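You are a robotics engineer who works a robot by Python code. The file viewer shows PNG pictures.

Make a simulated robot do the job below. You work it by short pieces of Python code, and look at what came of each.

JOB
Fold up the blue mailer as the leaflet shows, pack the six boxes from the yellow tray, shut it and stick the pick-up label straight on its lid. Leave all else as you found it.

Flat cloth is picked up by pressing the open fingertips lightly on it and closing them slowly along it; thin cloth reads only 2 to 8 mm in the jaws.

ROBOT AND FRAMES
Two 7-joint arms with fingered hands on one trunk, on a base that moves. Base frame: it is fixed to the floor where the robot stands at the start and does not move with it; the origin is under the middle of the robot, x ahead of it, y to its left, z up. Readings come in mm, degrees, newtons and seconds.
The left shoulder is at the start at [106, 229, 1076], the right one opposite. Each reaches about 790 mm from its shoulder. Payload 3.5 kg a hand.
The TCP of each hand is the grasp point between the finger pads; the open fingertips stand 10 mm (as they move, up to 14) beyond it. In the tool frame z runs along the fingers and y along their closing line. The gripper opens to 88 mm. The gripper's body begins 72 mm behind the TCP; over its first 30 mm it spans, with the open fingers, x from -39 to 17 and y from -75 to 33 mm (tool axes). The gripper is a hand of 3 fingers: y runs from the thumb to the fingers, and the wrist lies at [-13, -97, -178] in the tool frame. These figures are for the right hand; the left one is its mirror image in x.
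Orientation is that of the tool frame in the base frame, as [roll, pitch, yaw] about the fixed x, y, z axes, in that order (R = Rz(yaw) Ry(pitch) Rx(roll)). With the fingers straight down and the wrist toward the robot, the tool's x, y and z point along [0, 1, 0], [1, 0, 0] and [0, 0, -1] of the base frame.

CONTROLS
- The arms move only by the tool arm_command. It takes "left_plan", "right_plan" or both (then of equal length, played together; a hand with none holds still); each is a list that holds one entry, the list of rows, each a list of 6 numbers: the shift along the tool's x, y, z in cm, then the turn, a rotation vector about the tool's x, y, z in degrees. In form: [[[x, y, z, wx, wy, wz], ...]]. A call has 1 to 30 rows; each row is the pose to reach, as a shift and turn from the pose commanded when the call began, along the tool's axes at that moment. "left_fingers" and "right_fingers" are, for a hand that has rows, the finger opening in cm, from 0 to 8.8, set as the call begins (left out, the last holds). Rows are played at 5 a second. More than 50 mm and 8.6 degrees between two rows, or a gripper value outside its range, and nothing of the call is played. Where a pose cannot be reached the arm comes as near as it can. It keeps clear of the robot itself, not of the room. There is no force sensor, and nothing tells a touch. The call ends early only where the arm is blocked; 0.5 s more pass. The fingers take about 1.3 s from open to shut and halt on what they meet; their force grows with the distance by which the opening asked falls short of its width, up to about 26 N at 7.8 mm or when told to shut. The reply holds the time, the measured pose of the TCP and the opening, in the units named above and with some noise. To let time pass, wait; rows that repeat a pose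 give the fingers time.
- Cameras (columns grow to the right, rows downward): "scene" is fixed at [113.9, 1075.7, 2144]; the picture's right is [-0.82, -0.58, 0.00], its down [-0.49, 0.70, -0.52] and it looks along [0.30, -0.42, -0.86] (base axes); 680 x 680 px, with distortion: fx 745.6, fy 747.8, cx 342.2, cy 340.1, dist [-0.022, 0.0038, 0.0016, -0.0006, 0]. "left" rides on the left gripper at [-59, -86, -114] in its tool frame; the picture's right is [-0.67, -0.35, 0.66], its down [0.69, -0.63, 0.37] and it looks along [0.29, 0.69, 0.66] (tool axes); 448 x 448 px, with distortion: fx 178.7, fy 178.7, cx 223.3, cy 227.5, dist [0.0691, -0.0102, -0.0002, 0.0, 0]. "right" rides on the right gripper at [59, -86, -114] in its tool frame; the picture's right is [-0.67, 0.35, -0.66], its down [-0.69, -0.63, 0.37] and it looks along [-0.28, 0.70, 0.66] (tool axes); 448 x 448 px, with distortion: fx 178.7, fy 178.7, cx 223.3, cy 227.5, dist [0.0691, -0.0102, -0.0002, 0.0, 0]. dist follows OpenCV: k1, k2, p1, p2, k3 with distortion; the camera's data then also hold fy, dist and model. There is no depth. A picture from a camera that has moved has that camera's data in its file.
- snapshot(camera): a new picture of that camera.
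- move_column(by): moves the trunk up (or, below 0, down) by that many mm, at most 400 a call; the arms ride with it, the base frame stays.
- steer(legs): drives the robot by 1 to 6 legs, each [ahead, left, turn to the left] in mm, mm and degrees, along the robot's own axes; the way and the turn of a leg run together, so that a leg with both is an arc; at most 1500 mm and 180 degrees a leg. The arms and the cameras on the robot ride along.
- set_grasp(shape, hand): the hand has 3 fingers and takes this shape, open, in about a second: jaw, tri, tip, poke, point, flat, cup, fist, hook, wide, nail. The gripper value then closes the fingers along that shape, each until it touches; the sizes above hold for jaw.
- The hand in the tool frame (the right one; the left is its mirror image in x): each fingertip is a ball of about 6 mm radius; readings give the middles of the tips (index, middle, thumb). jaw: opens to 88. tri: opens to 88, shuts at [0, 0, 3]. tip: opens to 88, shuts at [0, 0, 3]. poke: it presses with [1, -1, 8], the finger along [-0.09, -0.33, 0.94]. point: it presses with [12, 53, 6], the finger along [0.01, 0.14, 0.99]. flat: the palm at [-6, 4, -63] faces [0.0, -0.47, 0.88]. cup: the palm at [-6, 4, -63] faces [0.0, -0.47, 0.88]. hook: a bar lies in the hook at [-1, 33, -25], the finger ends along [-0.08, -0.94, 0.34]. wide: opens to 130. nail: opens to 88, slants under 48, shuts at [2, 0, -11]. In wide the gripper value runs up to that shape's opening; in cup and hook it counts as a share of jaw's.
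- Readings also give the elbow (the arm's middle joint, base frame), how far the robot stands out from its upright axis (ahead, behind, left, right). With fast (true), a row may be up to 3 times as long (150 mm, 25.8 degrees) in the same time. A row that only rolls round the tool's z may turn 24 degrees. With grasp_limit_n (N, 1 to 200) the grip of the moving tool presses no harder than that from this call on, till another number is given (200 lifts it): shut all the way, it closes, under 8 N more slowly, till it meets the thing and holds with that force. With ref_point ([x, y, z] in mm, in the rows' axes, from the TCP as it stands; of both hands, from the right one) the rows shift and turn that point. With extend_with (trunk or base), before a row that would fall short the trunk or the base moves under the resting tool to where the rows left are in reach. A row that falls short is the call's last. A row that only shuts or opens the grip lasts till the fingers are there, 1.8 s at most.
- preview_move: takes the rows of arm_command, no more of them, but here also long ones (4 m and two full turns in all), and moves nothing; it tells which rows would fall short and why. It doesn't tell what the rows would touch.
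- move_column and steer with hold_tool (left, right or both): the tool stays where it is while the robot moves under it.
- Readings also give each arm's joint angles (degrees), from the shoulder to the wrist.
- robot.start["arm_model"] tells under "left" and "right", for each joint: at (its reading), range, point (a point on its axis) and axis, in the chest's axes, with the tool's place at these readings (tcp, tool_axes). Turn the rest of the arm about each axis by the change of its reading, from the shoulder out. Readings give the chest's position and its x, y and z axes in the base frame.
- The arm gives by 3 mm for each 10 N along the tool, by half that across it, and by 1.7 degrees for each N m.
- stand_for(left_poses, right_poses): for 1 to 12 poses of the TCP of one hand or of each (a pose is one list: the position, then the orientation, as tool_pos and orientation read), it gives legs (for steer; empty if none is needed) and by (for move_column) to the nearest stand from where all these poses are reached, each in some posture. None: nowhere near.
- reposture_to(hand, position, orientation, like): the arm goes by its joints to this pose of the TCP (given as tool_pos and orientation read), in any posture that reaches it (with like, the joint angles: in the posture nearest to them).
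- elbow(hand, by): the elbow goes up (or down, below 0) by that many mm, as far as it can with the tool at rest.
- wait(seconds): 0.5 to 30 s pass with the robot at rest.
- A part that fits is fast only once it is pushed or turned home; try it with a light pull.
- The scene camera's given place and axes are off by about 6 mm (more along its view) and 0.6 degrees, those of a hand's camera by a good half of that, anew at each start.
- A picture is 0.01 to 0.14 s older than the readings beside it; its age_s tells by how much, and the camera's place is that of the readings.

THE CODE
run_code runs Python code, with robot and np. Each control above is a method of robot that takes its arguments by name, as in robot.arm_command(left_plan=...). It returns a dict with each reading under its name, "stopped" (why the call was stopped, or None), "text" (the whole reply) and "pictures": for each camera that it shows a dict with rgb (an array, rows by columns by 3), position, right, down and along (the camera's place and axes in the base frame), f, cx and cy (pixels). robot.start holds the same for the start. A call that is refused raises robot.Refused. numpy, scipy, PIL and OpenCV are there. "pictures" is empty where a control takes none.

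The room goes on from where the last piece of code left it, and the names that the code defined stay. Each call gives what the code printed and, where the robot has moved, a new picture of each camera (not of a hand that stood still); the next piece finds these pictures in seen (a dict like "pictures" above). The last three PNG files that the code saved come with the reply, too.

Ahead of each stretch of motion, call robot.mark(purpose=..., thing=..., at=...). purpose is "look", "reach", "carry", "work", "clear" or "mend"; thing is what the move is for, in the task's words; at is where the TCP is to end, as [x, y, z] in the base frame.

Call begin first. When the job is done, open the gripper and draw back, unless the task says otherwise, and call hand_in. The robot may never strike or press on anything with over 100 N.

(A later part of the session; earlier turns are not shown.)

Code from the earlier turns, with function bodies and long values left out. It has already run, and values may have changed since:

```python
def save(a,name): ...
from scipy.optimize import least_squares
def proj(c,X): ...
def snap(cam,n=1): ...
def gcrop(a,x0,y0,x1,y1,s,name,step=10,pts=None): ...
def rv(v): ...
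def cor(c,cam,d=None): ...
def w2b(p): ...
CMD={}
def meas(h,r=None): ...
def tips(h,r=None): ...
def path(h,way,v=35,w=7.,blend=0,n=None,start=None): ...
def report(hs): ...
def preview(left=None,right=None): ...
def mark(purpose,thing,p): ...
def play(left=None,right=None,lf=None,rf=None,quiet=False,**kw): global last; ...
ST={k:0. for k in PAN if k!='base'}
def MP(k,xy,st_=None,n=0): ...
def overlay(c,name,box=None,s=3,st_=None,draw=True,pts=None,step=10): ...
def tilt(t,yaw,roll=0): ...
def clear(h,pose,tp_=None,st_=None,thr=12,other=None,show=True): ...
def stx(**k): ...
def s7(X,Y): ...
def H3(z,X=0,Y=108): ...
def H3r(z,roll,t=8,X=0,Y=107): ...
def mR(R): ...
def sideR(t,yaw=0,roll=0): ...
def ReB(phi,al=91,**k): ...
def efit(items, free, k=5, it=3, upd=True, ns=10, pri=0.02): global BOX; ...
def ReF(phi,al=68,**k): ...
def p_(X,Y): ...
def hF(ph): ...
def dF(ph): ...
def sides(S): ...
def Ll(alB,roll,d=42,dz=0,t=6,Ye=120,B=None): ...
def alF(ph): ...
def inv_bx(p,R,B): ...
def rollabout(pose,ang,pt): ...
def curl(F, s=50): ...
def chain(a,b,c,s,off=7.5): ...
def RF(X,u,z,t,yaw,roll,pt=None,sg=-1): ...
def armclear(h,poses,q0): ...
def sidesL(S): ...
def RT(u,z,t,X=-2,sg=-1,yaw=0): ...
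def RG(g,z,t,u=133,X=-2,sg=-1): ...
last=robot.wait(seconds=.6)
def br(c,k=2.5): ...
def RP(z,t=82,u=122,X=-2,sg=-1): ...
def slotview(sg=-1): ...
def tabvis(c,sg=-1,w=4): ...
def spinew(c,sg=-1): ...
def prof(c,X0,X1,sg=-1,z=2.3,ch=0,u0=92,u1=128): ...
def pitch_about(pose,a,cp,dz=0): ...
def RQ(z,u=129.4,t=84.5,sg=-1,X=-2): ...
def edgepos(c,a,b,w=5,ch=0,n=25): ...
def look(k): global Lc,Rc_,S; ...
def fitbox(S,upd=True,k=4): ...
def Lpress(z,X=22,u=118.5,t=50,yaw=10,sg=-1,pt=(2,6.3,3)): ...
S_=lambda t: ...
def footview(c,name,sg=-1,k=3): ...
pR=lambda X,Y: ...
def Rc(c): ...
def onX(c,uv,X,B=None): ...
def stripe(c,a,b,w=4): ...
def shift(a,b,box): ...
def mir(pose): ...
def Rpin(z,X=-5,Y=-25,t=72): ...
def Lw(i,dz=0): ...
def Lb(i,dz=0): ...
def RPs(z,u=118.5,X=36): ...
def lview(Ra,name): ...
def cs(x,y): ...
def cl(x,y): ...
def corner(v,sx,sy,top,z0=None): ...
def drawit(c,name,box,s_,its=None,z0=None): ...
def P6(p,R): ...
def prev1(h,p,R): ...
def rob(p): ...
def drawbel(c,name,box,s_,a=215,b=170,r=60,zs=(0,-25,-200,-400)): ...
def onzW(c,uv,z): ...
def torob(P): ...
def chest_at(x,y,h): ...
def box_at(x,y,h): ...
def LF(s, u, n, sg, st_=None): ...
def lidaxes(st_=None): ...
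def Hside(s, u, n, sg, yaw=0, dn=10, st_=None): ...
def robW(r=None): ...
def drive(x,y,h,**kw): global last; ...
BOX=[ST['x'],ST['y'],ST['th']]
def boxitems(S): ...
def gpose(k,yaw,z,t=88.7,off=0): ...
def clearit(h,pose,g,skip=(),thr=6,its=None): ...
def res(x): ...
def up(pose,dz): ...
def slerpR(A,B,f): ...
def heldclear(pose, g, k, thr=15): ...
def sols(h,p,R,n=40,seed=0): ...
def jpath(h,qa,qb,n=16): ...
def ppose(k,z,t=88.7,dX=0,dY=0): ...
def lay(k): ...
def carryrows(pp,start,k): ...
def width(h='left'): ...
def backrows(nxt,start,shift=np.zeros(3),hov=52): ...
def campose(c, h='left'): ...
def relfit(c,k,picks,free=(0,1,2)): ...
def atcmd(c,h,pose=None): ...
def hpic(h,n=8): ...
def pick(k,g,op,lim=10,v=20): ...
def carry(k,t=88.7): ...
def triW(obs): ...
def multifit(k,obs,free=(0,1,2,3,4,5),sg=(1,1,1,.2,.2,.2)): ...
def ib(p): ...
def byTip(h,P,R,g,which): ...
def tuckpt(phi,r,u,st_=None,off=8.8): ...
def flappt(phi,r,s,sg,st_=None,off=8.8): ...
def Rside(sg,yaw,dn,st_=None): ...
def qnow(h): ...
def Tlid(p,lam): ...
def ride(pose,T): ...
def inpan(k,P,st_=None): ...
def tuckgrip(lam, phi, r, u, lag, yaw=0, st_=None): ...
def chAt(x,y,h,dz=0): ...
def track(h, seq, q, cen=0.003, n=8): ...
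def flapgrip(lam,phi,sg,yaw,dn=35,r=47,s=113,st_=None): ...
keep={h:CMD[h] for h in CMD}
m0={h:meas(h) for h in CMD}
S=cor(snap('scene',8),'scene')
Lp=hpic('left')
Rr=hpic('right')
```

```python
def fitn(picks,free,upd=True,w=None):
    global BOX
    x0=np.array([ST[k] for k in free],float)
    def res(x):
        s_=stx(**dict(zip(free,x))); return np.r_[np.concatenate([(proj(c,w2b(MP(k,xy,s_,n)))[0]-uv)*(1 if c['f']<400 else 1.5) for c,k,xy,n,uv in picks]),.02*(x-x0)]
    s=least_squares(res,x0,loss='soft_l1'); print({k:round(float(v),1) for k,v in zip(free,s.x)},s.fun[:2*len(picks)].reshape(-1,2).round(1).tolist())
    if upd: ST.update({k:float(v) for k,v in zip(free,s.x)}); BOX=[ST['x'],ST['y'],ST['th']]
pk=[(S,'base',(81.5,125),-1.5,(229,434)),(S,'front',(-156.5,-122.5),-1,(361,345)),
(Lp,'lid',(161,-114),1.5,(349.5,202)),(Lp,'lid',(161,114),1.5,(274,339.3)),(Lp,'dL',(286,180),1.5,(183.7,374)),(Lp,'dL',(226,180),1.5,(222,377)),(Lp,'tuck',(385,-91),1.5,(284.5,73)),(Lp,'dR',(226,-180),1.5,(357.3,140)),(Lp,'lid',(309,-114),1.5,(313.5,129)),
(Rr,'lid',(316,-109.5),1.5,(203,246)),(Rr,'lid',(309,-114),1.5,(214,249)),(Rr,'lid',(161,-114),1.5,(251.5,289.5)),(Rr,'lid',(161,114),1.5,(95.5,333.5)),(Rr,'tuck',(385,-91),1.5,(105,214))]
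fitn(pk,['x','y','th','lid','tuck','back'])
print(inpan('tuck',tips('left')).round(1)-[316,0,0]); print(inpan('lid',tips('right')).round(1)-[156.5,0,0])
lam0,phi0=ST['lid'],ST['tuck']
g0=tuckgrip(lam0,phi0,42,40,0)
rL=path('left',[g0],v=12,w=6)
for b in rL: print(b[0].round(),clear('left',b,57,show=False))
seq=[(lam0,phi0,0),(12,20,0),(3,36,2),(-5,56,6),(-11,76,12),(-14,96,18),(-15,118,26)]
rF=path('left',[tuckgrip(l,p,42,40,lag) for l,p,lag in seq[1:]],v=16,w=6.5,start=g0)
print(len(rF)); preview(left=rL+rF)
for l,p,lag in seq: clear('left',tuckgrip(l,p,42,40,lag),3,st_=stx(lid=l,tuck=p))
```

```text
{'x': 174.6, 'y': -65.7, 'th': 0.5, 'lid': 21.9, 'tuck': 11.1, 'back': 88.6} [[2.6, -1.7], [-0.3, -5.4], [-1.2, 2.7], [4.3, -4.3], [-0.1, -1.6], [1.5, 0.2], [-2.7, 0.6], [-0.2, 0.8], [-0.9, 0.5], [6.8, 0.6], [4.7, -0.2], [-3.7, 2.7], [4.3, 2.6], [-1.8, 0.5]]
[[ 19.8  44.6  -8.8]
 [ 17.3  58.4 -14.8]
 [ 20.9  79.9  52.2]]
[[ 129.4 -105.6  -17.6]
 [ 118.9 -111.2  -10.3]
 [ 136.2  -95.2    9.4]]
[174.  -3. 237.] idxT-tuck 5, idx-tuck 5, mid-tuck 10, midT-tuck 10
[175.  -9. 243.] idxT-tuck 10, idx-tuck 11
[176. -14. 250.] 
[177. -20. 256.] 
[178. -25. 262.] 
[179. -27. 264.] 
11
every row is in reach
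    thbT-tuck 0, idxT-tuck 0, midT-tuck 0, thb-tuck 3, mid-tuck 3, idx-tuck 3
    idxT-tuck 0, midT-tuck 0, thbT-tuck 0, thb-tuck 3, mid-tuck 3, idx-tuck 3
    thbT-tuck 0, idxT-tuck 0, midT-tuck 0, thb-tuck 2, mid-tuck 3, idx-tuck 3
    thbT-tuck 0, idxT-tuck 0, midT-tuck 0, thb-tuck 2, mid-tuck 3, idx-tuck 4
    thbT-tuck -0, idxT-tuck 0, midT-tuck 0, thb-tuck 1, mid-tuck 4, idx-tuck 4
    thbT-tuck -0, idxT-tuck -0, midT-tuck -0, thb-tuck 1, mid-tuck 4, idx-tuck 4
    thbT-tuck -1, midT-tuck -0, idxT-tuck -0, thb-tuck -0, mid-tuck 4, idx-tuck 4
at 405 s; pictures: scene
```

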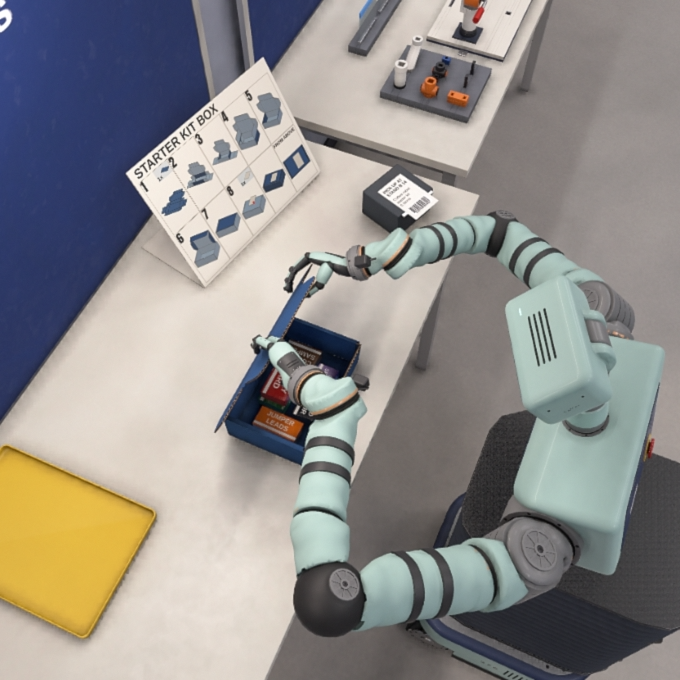

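```python
ST.update(y=-64.2,th=-0.3); BOX=[ST['x'],ST['y'],ST['th']]
g0=tuckgrip(lam0,phi0,42,32,0)
rL=path('left',[g0],v=14,w=7)
mark('reach',"tuck of the mailer's lid",g0[0])
play(left=rL,quiet=True)
play(left=[g0],lf=0,grasp_limit_n=9)
Lp=hpic('left'); Rr=hpic('right'); S=cor(snap('scene',6),'scene')
overlay(S,'a.png',(190,240,400,490),4,pts=np.r_[tips('left'),tips('right')]); overlay(Lp,'b.png',s=2)
print(inpan('tuck',tips('left')).round(1)-[316,0,0])
```

```text
t 410.9 rows 1
left W[179.2 -33.1 262.9] gap 5.5 q[133  53 -95 115  75 -94 130] dev [ 0.2  0.1 -1. ] rot [0.1 0.  0.1]
    tipsW [[188.4, -37.9, 264.9], [188.7, -23.5, 266.5], [178.0, -34.0, 261.0]] tool [[-4.7, 8.9, 3.1], [9.7, 10.0, 1.9], [-0.9, -2.0, 1.0]]
[[41.  26.4 -8.5]
 [42.2 40.8 -9.6]
 [43.1 30.2  2.4]]
at 411 s; pictures: scene, left, a.png, b.png
```

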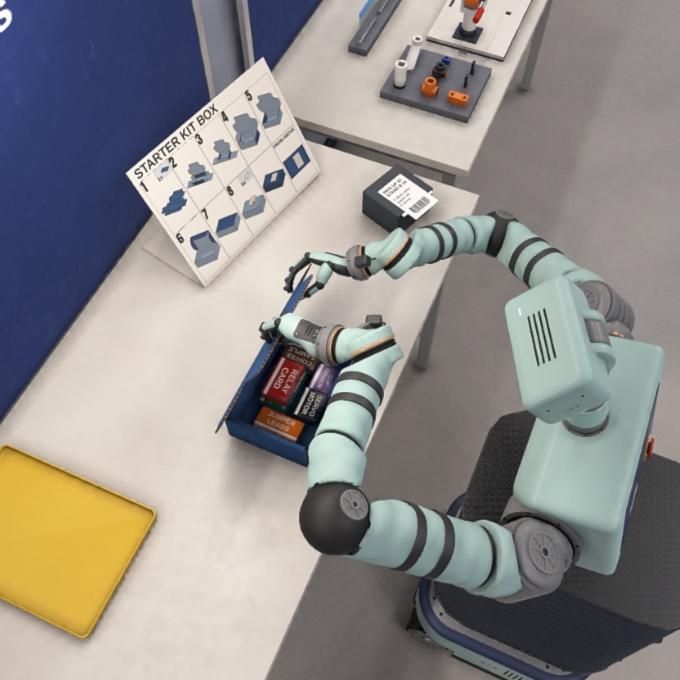

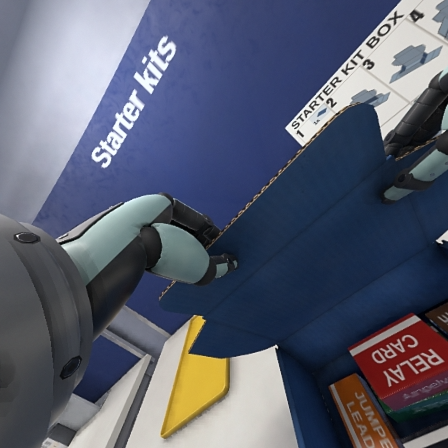

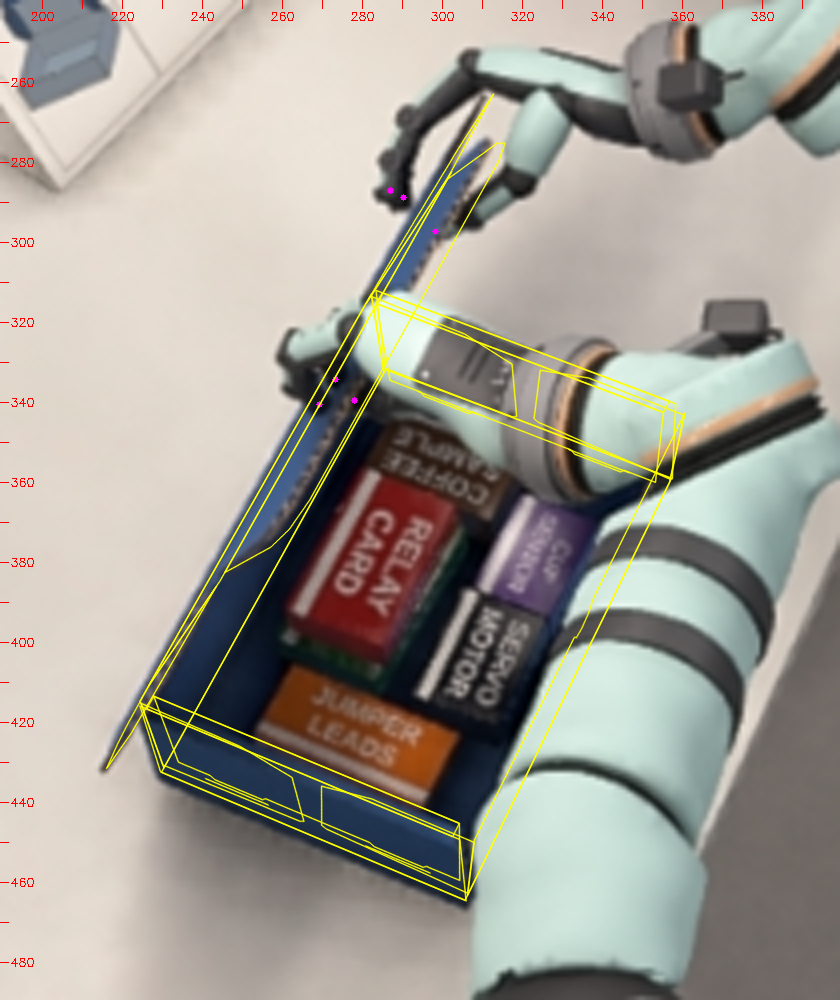

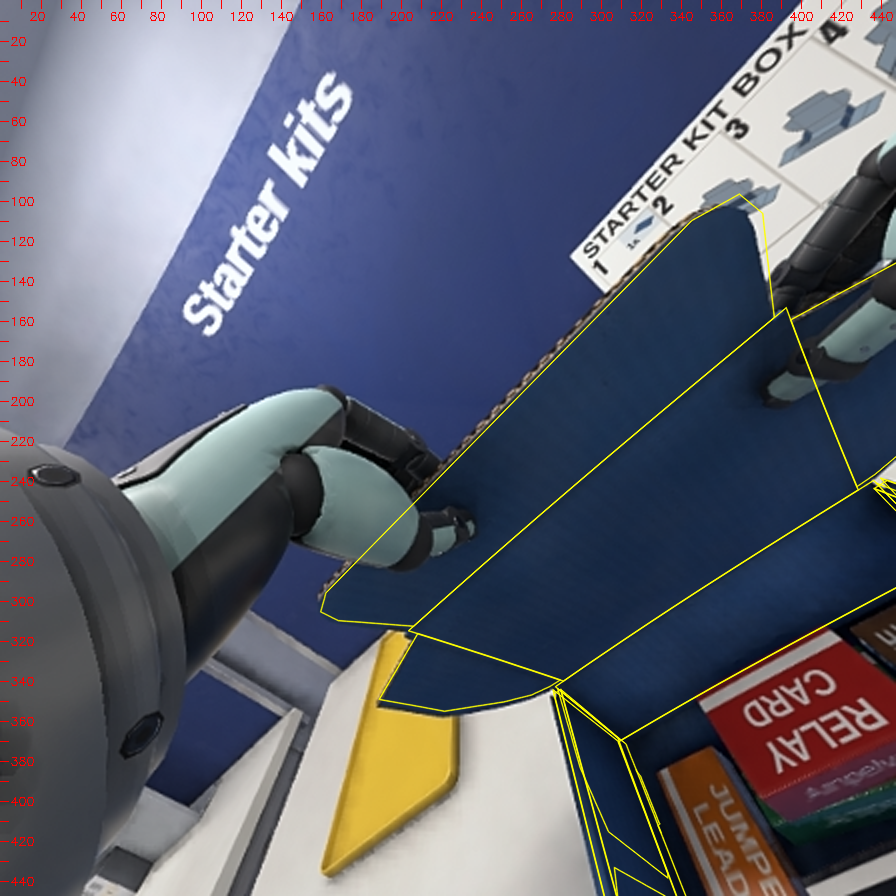

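```python
def tuckgrip(lam,phi,r,u,lag,yaw=0,st_=None,o=(1.,0,3)):
    s_=dict(ST if st_ is None else st_); s_.update(lid=lam,tuck=phi); P=MP('tuck',(316+r,u),s_)
    w=lam-(90-s_['back'])+phi-lag
    R=tilt(90-w,s_['th']+yaw); return P-R@np.array(o),R
oT=(1.,3.7,2.5)
seq=[(lam0-1.2,phi0,0),(12,21,0),(3,37,2),(-5,56,6),(-11,76,12),(-14,96,18),(-15,118,26)]
TG=[tuckgrip(l,p,42,32,lag,o=oT) for l,p,lag in seq]
print((TG[0][0]-CMD['left'][0]).round(1))
rF=[CMD['left']]*2+path('left',TG[1:4],v=16,w=6.5)
R0_=CMD['right']
preR=flapgrip(-15,0,-1,6,dn=25); preR=(preR[0]-50*preR[1][:,2],preR[1])
out=(R0_[0]-95*R0_[1][:,2]+[0,-15,0],R0_[1])
rR=path('right',[(R0_[0]-50*R0_[1][:,2]+[0,-12,0],R0_[1]),(out[0]+[8,-12,-5],slerpR(R0_[1],preR[1],.25)),preR],v=26,blend=20)
print(len(rF),len(rR),preR[0])
lams=[21,21,19,15,11,7,2,-2,-5,-5,-5,-5,-5]
for b,l in zip(rR,lams): print(b[0].round(),clear('right',b,50,st_=stx(lid=l),show=False))
n=max(len(rF),len(rR)); rF+=[rF[-1]]*(n-len(rF)); rR+=[rR[-1]]*(n-len(rR))
assert 'every row' in preview(left=rF,right=rR)
mark('work',"tuck of the mailer's lid",rF[-1][0])
play(left=rF,right=rR,rf=50)
ST.update(lid=-5,tuck=56)
Lp=hpic('left'); Rr=hpic('right'); S=cor(snap('scene',6),'scene')
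overlay(S,'a.png',(170,240,400,490),4); overlay(Lp,'b.png',s=2); overlay(Rr,'c.png',s=2)
```

```text
[ 1.  -0.  -0.7]
8 10 [ 290.75 -273.16  208.11]
[ 212. -177.  206.] mid-dR 9
[ 205. -197.  215.] midT-dR 11, mid-dR 12
[ 197. -219.  224.] midT-dR 5, mid-dR 8
[ 192. -243.  232.] 
[ 191. -267.  238.] 
[ 215. -270.  231.] 
[ 239. -271.  224.] 
[ 263. -272.  217.] 
[ 282. -273.  211.] 
[ 291. -273.  208.] 
every row is in reach
t 413.3 rows 10
left W[235.8 -34.3 268.1] gap 5.5 q[127  50 -97 108  56 -92 132] dev [-3.9 -0.8  7.1] rot [ 0.4 -0.2  0.2]
    tipsW [[245.3, -39.7, 273.9], [247.0, -25.8, 274.0], [236.0, -34.5, 268.5]] tool [[-5.3, 10.9, 2.3], [8.6, 12.1, 3.5], [-0.2, 0.4, -0.2]]
right W[ 288.9 -276.8  208.4] gap 49.0 q[ 75  54 -25  67 116 -74  74] dev [-1.8 -3.7  0.2] rot [ 0.  -0.   0.1]
    tipsW [[320.0, -274.7, 202.8], [315.9, -280.5, 190.4], [258.5, -271.6, 216.4]] tool [[5.5, 31.0, 3.5], [-8.8, 31.2, 3.7], [0.0, -31.8, 2.0]]
at 413 s; pictures: scene, right, left, a.png, b.png, c.png
```

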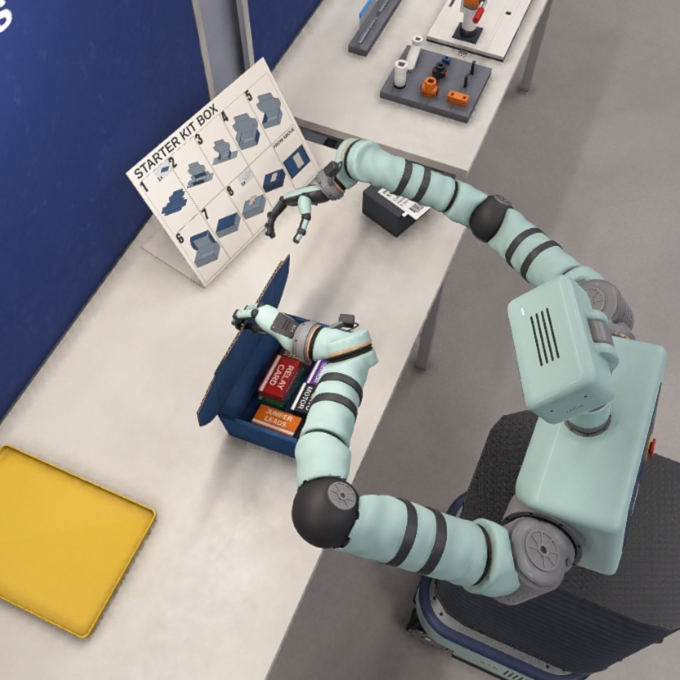

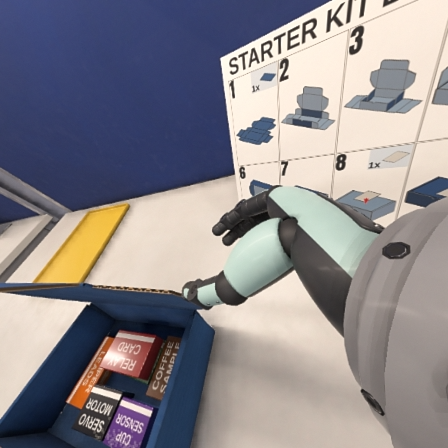

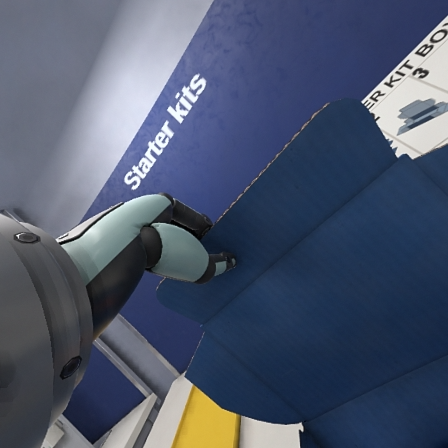

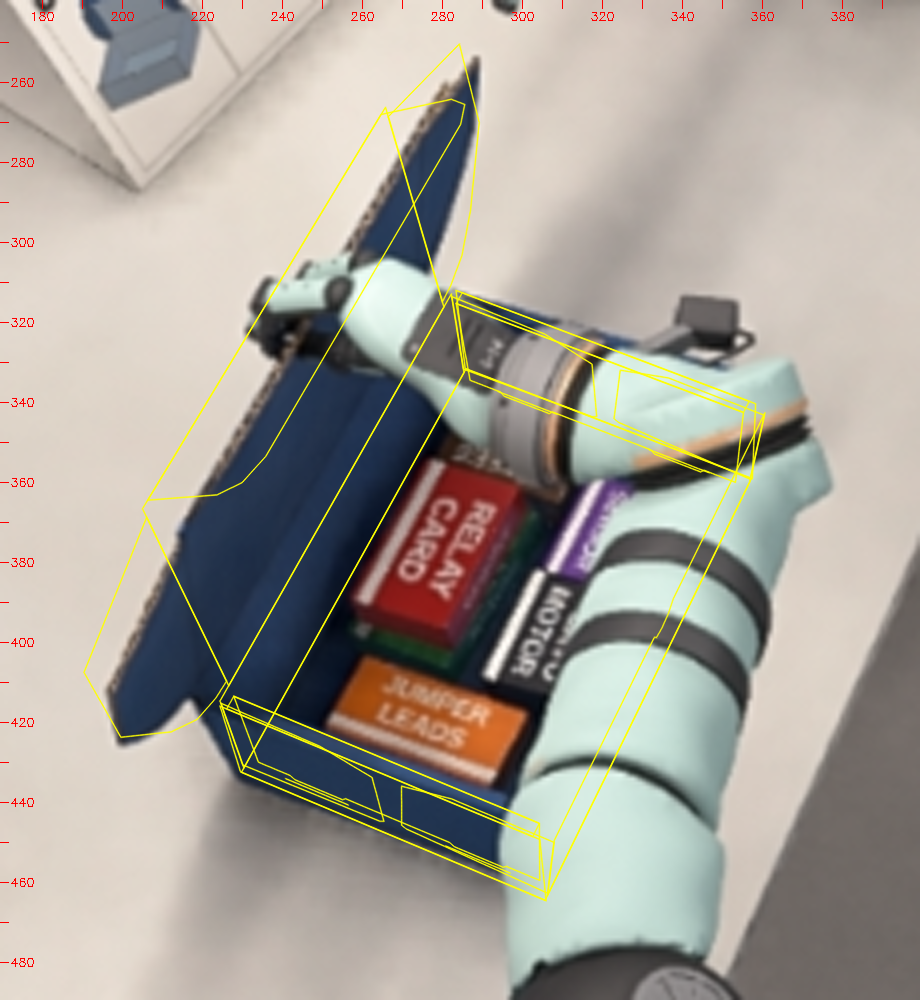

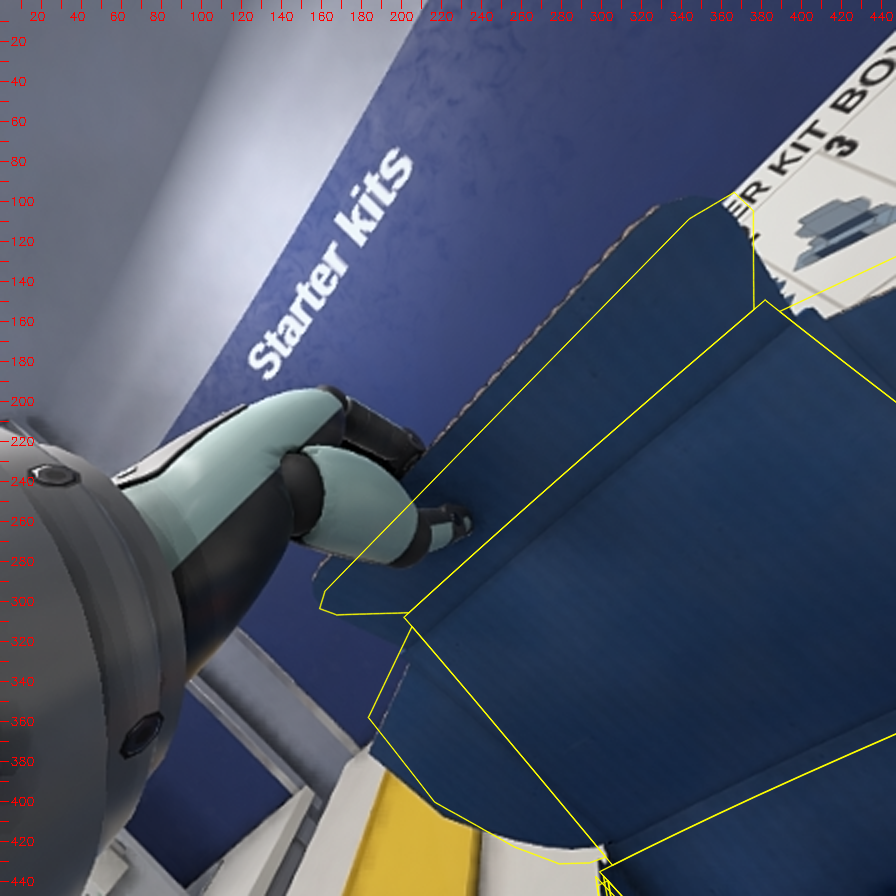

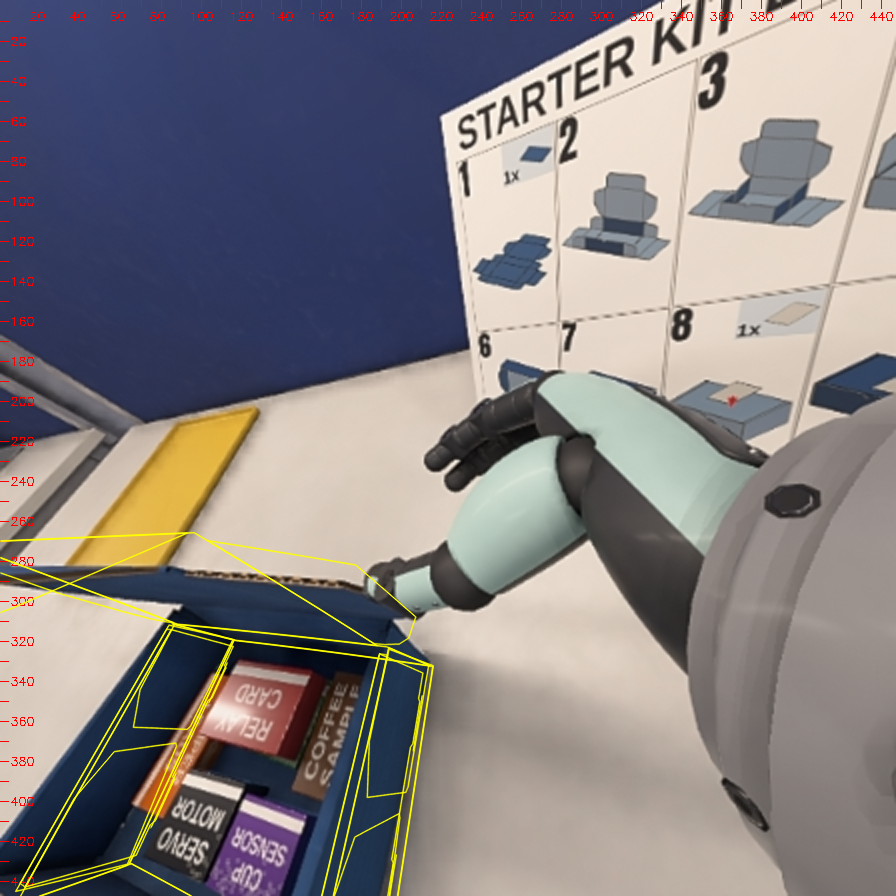

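```python
Lp=cor(snap('left',6),'left'); Rr=cor(snap('right',6),'right')
print(last['text'])
save(gcrop(br(Lp,1.8)['rgb'],140,280,340,448,5,'a.png'),'a.png')
save(gcrop(br(Lp,1.8)['rgb'],290,80,448,200,6,'b.png'),'b.png')
save(gcrop(br(Rr,1.6)['rgb'],0,270,230,448,4.5,'c.png'),'c.png')
```

```text
time: 413.3
left_tool_pos: [628.6, 612.0, 1067.7]
left_orientation: [136.2, -0.4, 101.6]
left_finger_gap: 5.5
left_shape: jaw
left_fingertips: [[-5.3, 10.9, 2.3], [8.6, 12.1, 3.5], [-0.2, 0.4, -0.2]]
left_joint angles: [127.2, 49.7, -97.1, 107.8, 56.1, -91.6, 132.3]
left_elbow: [298.1, 833.1, 1205.0]
right_tool_pos: [729.6, 385.2, 1008.0]
right_orientation: [-146.9, -59.0, 66.0]
right_finger_gap: 49.0
right_shape: wide
right_fingertips: [[5.5, 31.0, 3.5], [-8.8, 31.2, 3.7], [0.0, -31.8, 2.0]]
right_joint angles: [74.7, 54.1, -25.2, 67.3, 116.4, -73.8, 73.5]
right_elbow: [419.4, 112.4, 1009.4]
left joints allow a turn about the tool's z of: [80.0, -40.0]
right joints allow a turn about the tool's z of: [60.0, -70.0]
trunk travel left (down, up): [-139.0, 316.0]
robot x, y, heading: [1.5, 453.1, 10.6]
stands out: [761.0, 236.0, 379.0, 487.0]
chest position: [48.3, 459.5, 1057.0]
chest axes: [[0.9484, 0.1808, -0.2604], [-0.187, 0.9824, 0.0009], [0.2559, 0.0478, 0.9655]]
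at 413 s; pictures: a.png, b.png, c.png
```

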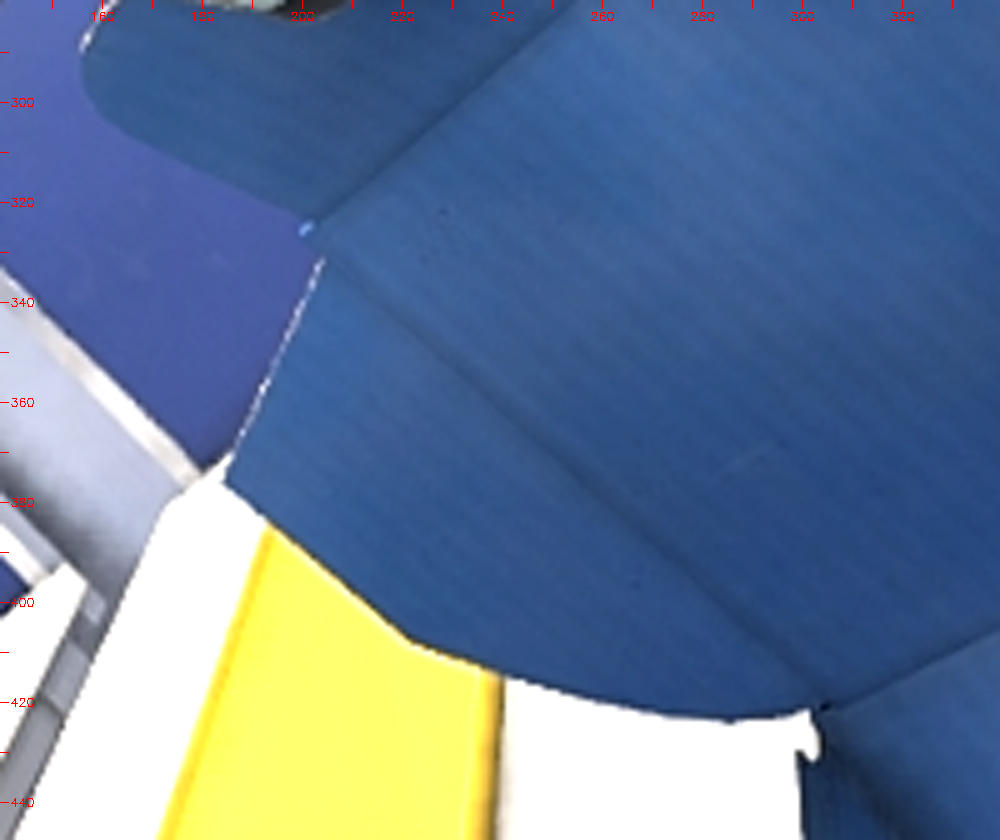

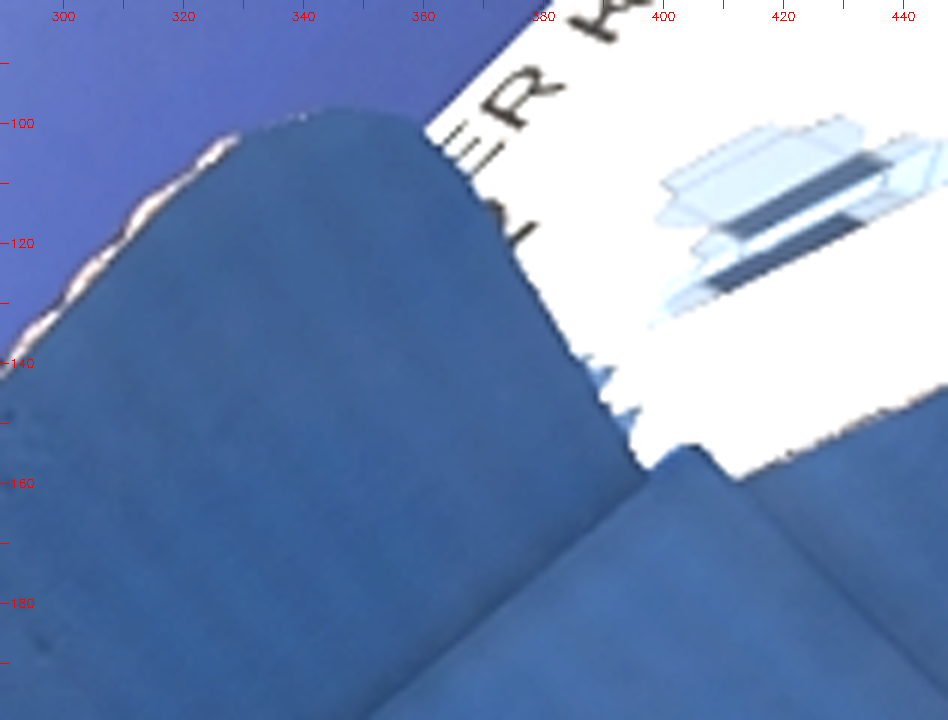

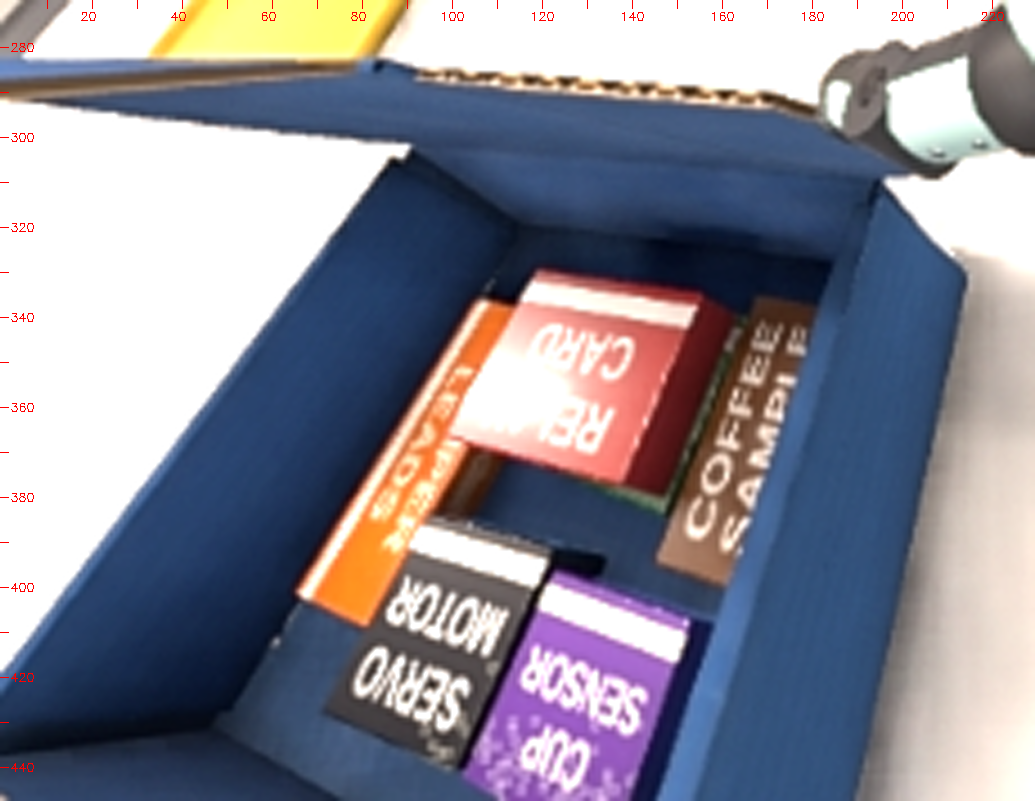

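```python
ST_flat=dict(ST)
pk=[(S,'base',(81.5,125),-1.5,(229,434)),(S,'dL',(286,180),0,(196.5,413)),(S,'dL',(226,180),0,(199.5,425)),(S,'dR',(286,-180),0,(288.5,254)),(S,'back',(156.5,122),0,(217,414)),
(Lp,'lid',(316,109.5),1.5,(202,324)),(Lp,'lid',(309,114),1.5,(204.5,331)),(Lp,'dL',(286,180),1.5,(184.5,376)),(Lp,'dL',(226,180),1.5,(222,408)),(Lp,'lid',(156.5,114),1.5,(305,421.5)),(Lp,'lid',(316,-109.5),1.5,(397.5,158)),(Lp,'lid',(309,-114),1.5,(412.5,159.5)),(Lp,'tuck',(385,-91),1.5,(329,103)),(Lp,'tuck',(385,91),1.5,(156,290)),
(Rr,'lid',(316,-112),0,(83,284)),(Rr,'lid',(309,-114),1.5,(92,288)),(Rr,'dR',(286,-180),1.5,(170,294)),(Rr,'lid',(156.5,-116),1.5,(194,309)),(Rr,'base',(80,116.5),1.5,(114,320)),(Rr,'base',(-80,116.5),1.5,(48,428)),(Rr,'base',(81.5,-125),-1.5,(214,329))]
fitn(pk,['x','y','z','th','pitch','lid','tuck','back'])
for c_ in [(81.5,125),(81.5,-125),(-81.5,125),(-81.5,-125)]: print(c_,MP('base',c_).round(1))
for nm,k,c_ in [('hinge','lid',(156.5,0)),('crease','lid',(316,0)),('tip','tuck',(385,0))]: print(nm,MP(k,c_).round(1))
print(inpan('tuck',tips('left')).round(1)-[316,0,0]); clear('left',meas('left'))
overlay(S,'a.png',(170,240,400,490),4); overlay(Lp,'b.png',s=2); overlay(Rr,'c.png',s=2)
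```

```text
{'x': 183.4, 'y': -65.1, 'z': 55.4, 'th': 0.4, 'pitch': -12.4, 'lid': 18.0, 'tuck': 22.2, 'back': 90.8} [[0.6, -1.7], [3.0, -2.4], [1.7, -0.5], [1.5, -1.2], [1.2, -2.7], [0.1, 0.2], [-0.3, -0.2], [-1.9, -0.6], [-1.4, -0.8], [1.4, -1.4], [-0.9, 0.9], [-2.6, 0.9], [-0.5, 1.5], [-1.7, 0.7], [1.0, 1.5], [1.1, 1.0], [2.7, 1.5], [-2.1, 0.3], [4.8, -1.7], [-0.0, 1.1], [2.0, -0.1]]
(81.5, 125) [258.2  60.4  -0.4]
(81.5, -125) [ 259.7 -189.6   -0.7]
(-81.5, 125) [99.  59.4 34.6]
(-81.5, -125) [ 100.5 -190.6   34.3]
hinge [274.  -64.6  72.9]
crease [256.3 -64.9 231.4]
tip [223.3 -65.2 292. ]
[[ 42.5  25.4 -10.7]
 [ 41.6  39.3 -12.3]
 [ 42.1  30.6  -0. ]]
    thbT-tuck -6, thb-tuck -4, idxT-tuck 3, midT-tuck 5, idx-tuck 5, mid-tuck 6
at 413 s; pictures: a.png, b.png, c.png
```

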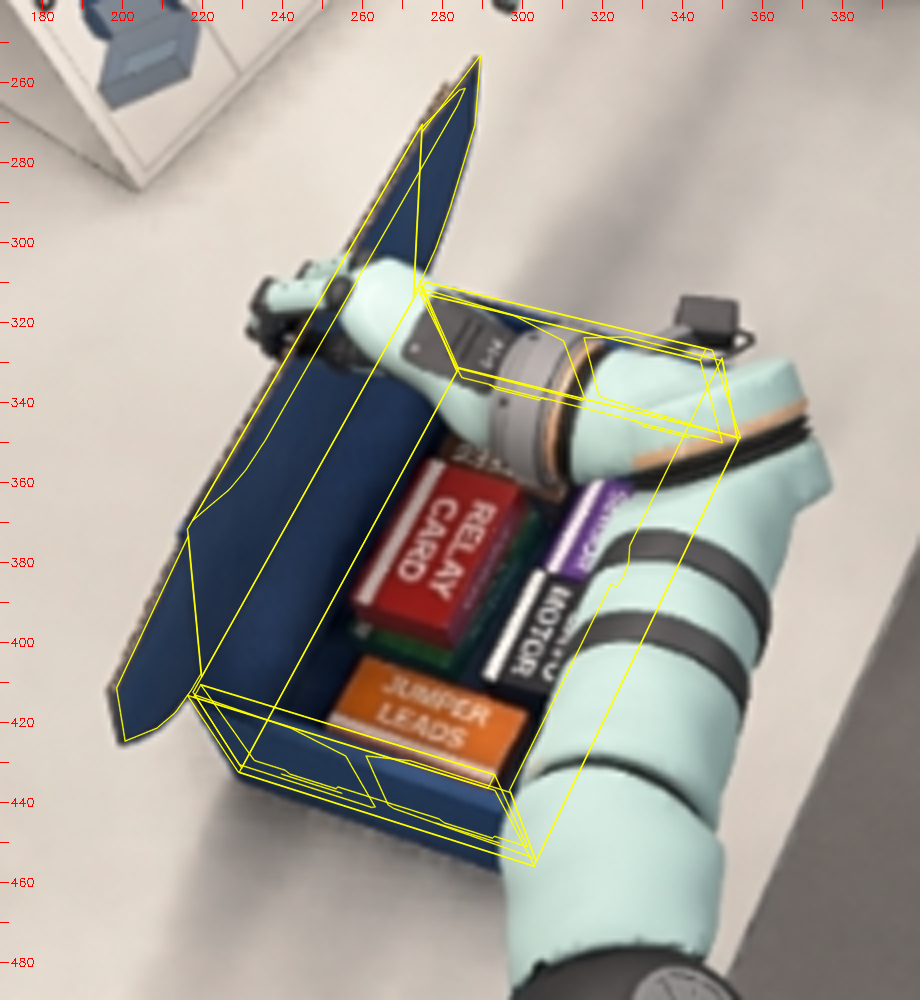

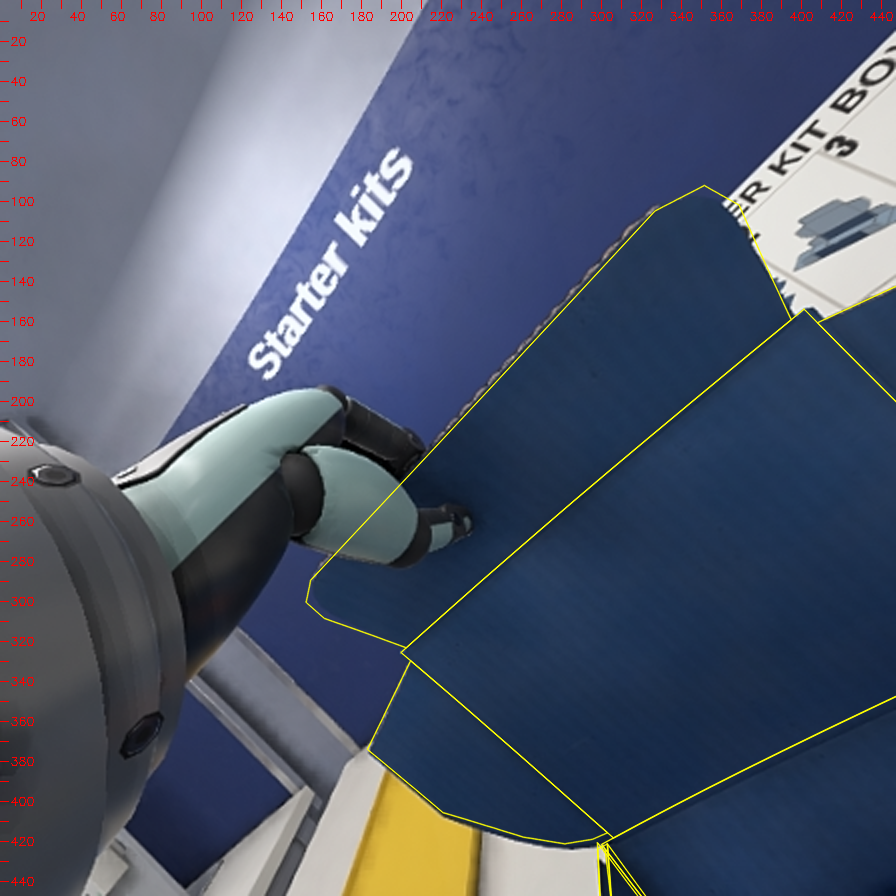

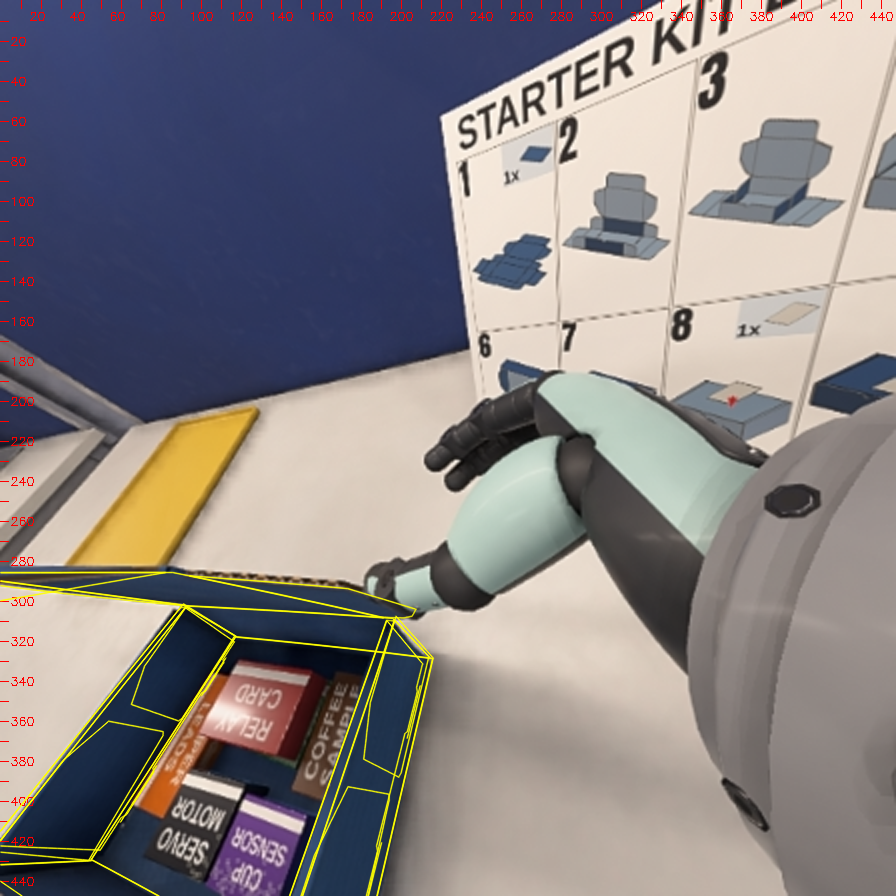

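```python
piv=np.array([259.,0,0]); L0_=CMD['left']
def rotp(pose,a): Rp_=rv([0,-a,0]); return piv+Rp_@(pose[0]-piv),Rp_@pose[1]
rA=[rotp(L0_,a) for a in (1,3,5.5,8,10,11.5,12.6)]
print(rA[-1][0].round(1))
ST.update(ST_flat); ST.update(x=177.3,y=-64.5,th=0.2,back=89)
# keep the hand's lead over the tuck small from here on
rA=[(p+R@np.array(oT)-Rn@np.array(oT),Rn) for (p,R),Rn in zip(rA,[L0_[1]]*7)]
print(rA[-1][0].round(1))
way=[tuckgrip(15,15,42,32,-10,st_=stx(back=89)),tuckgrip(0,13,42,32,-8,st_=stx(back=88)),tuckgrip(-12,12,42,32,-6,st_=stx(back=86))]
rB=path('left',way,v=20,w=7,start=rA[-1],blend=10)
print([b[0].round().tolist() for b in rB])
assert 'every row' in preview(left=rA+rB)
mark('mend','tipped blue mailer',rA[-1][0])
play(left=rA)
S=cor(snap('scene',4),'scene'); overlay(S,'a.png',(170,240,400,490),4,st_=stx(lid=17,tuck=20))
```

```text
[183.3 -33.5 250.5]
[183.  -33.5 251.4]
[[189.0, -33.0, 258.0], [201.0, -33.0, 269.0], [218.0, -33.0, 273.0], [236.0, -33.0, 276.0], [254.0, -33.0, 279.0], [272.0, -33.0, 278.0], [290.0, -33.0, 276.0], [304.0, -33.0, 275.0], [311.0, -33.0, 274.0]]
every row is in reach
t 415.0 rows 7
left W[181.  -34.6 255.4] gap 4.9 q[ 130   51  -97  120   63 -104  143] dev [-2.  -1.1  3.9] rot [ 0.3 -0.2  0.1]
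    tipsW [[189.7, -39.7, 259.1], [189.6, -25.7, 260.7], [181.0, -34.4, 253.5]] tool [[-5.0, 8.9, 3.3], [9.0, 9.8, 2.1], [0.2, -1.3, 1.3]]
at 415 s; pictures: scene, left, a.png
```

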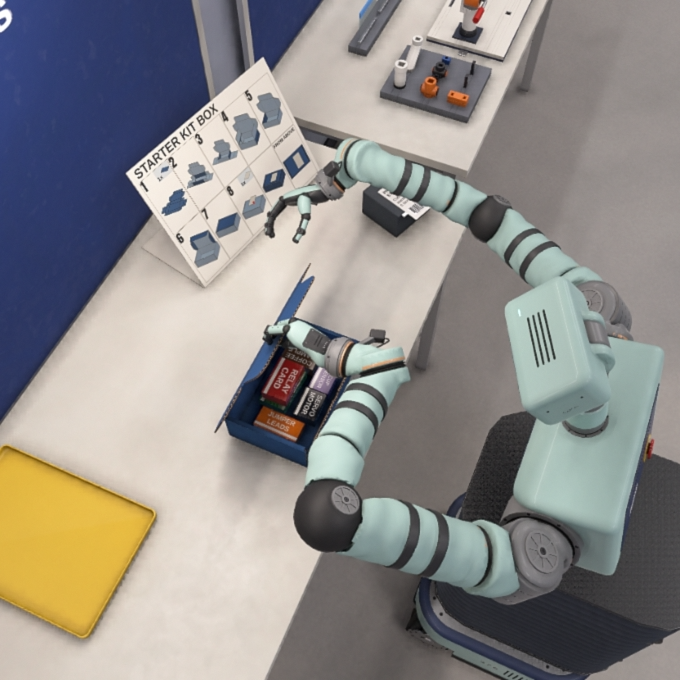

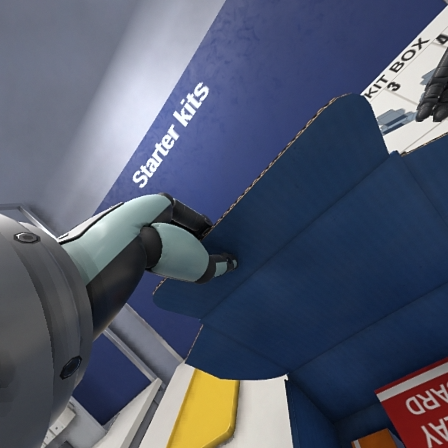

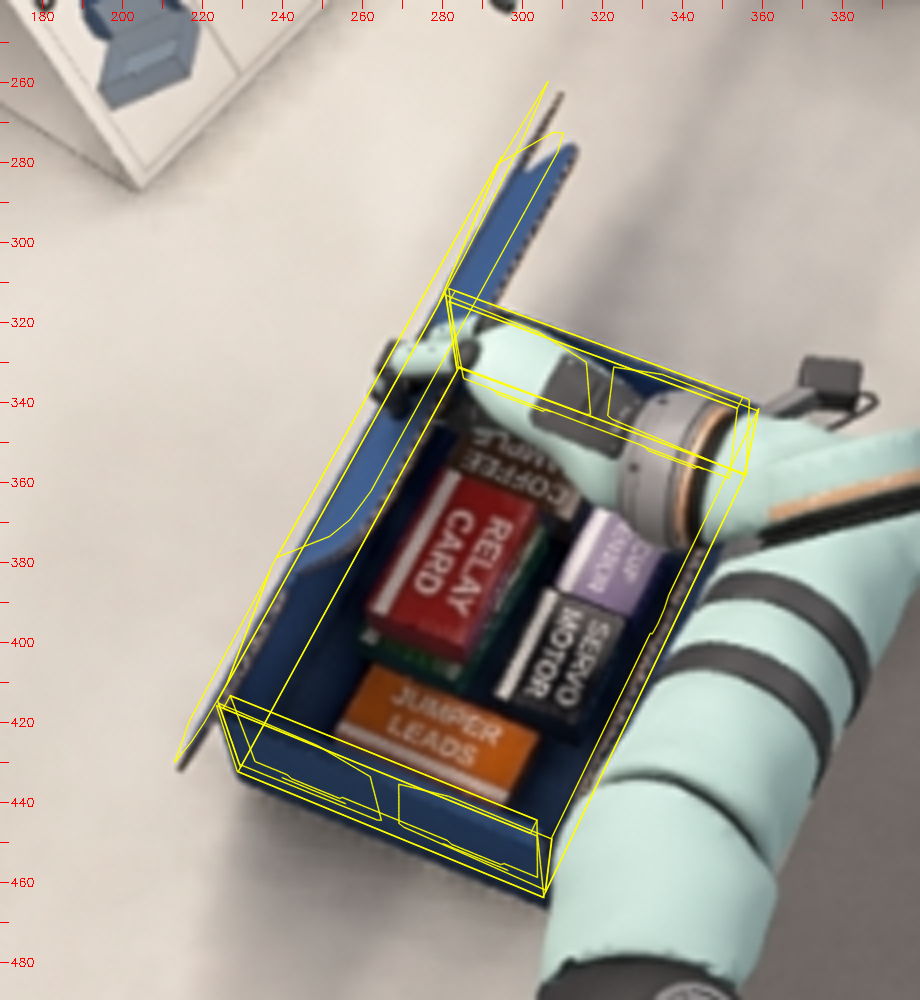

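```python
ST.update(x=175.5,y=-63.5,th=0); BOX=[ST['x'],ST['y'],ST['th']]
way=[tuckgrip(15,15,42,32,-10,st_=stx(back=89)),tuckgrip(0,13,42,32,-8,st_=stx(back=88)),tuckgrip(-13,12,42,32,-6,st_=stx(back=86))]
rB=[CMD['left']]+path('left',way,v=20,w=7,blend=10)
mark('mend',"mailer's lid",rB[-1][0])
play(left=rB,lf=14)
ST.update(lid=-11,tuck=12,back=86)
Lp=cor(snap('left',6),'left'); Rr=cor(snap('right',6),'right'); S=cor(snap('scene',6),'scene')
overlay(S,'a.png',(150,220,400,490),3.6); overlay(Lp,'b.png',s=2); overlay(Rr,'c.png',s=2)
```

```text
t 418.9 rows 10
left W[311.6 -33.  271.9] gap 14.4 q[126  30 -84  43 110 -87  68] dev [-0.8 -0.5 -1.3] rot [ 0.5 -0.1  0. ]
    tipsW [[323.4, -37.6, 268.9], [323.3, -23.9, 269.7], [300.2, -33.5, 268.6]] tool [[-4.6, 11.7, 3.1], [9.1, 11.6, 2.5], [-0.5, -11.5, 3.0]]
at 419 s; pictures: scene, left, a.png, b.png, c.png
```

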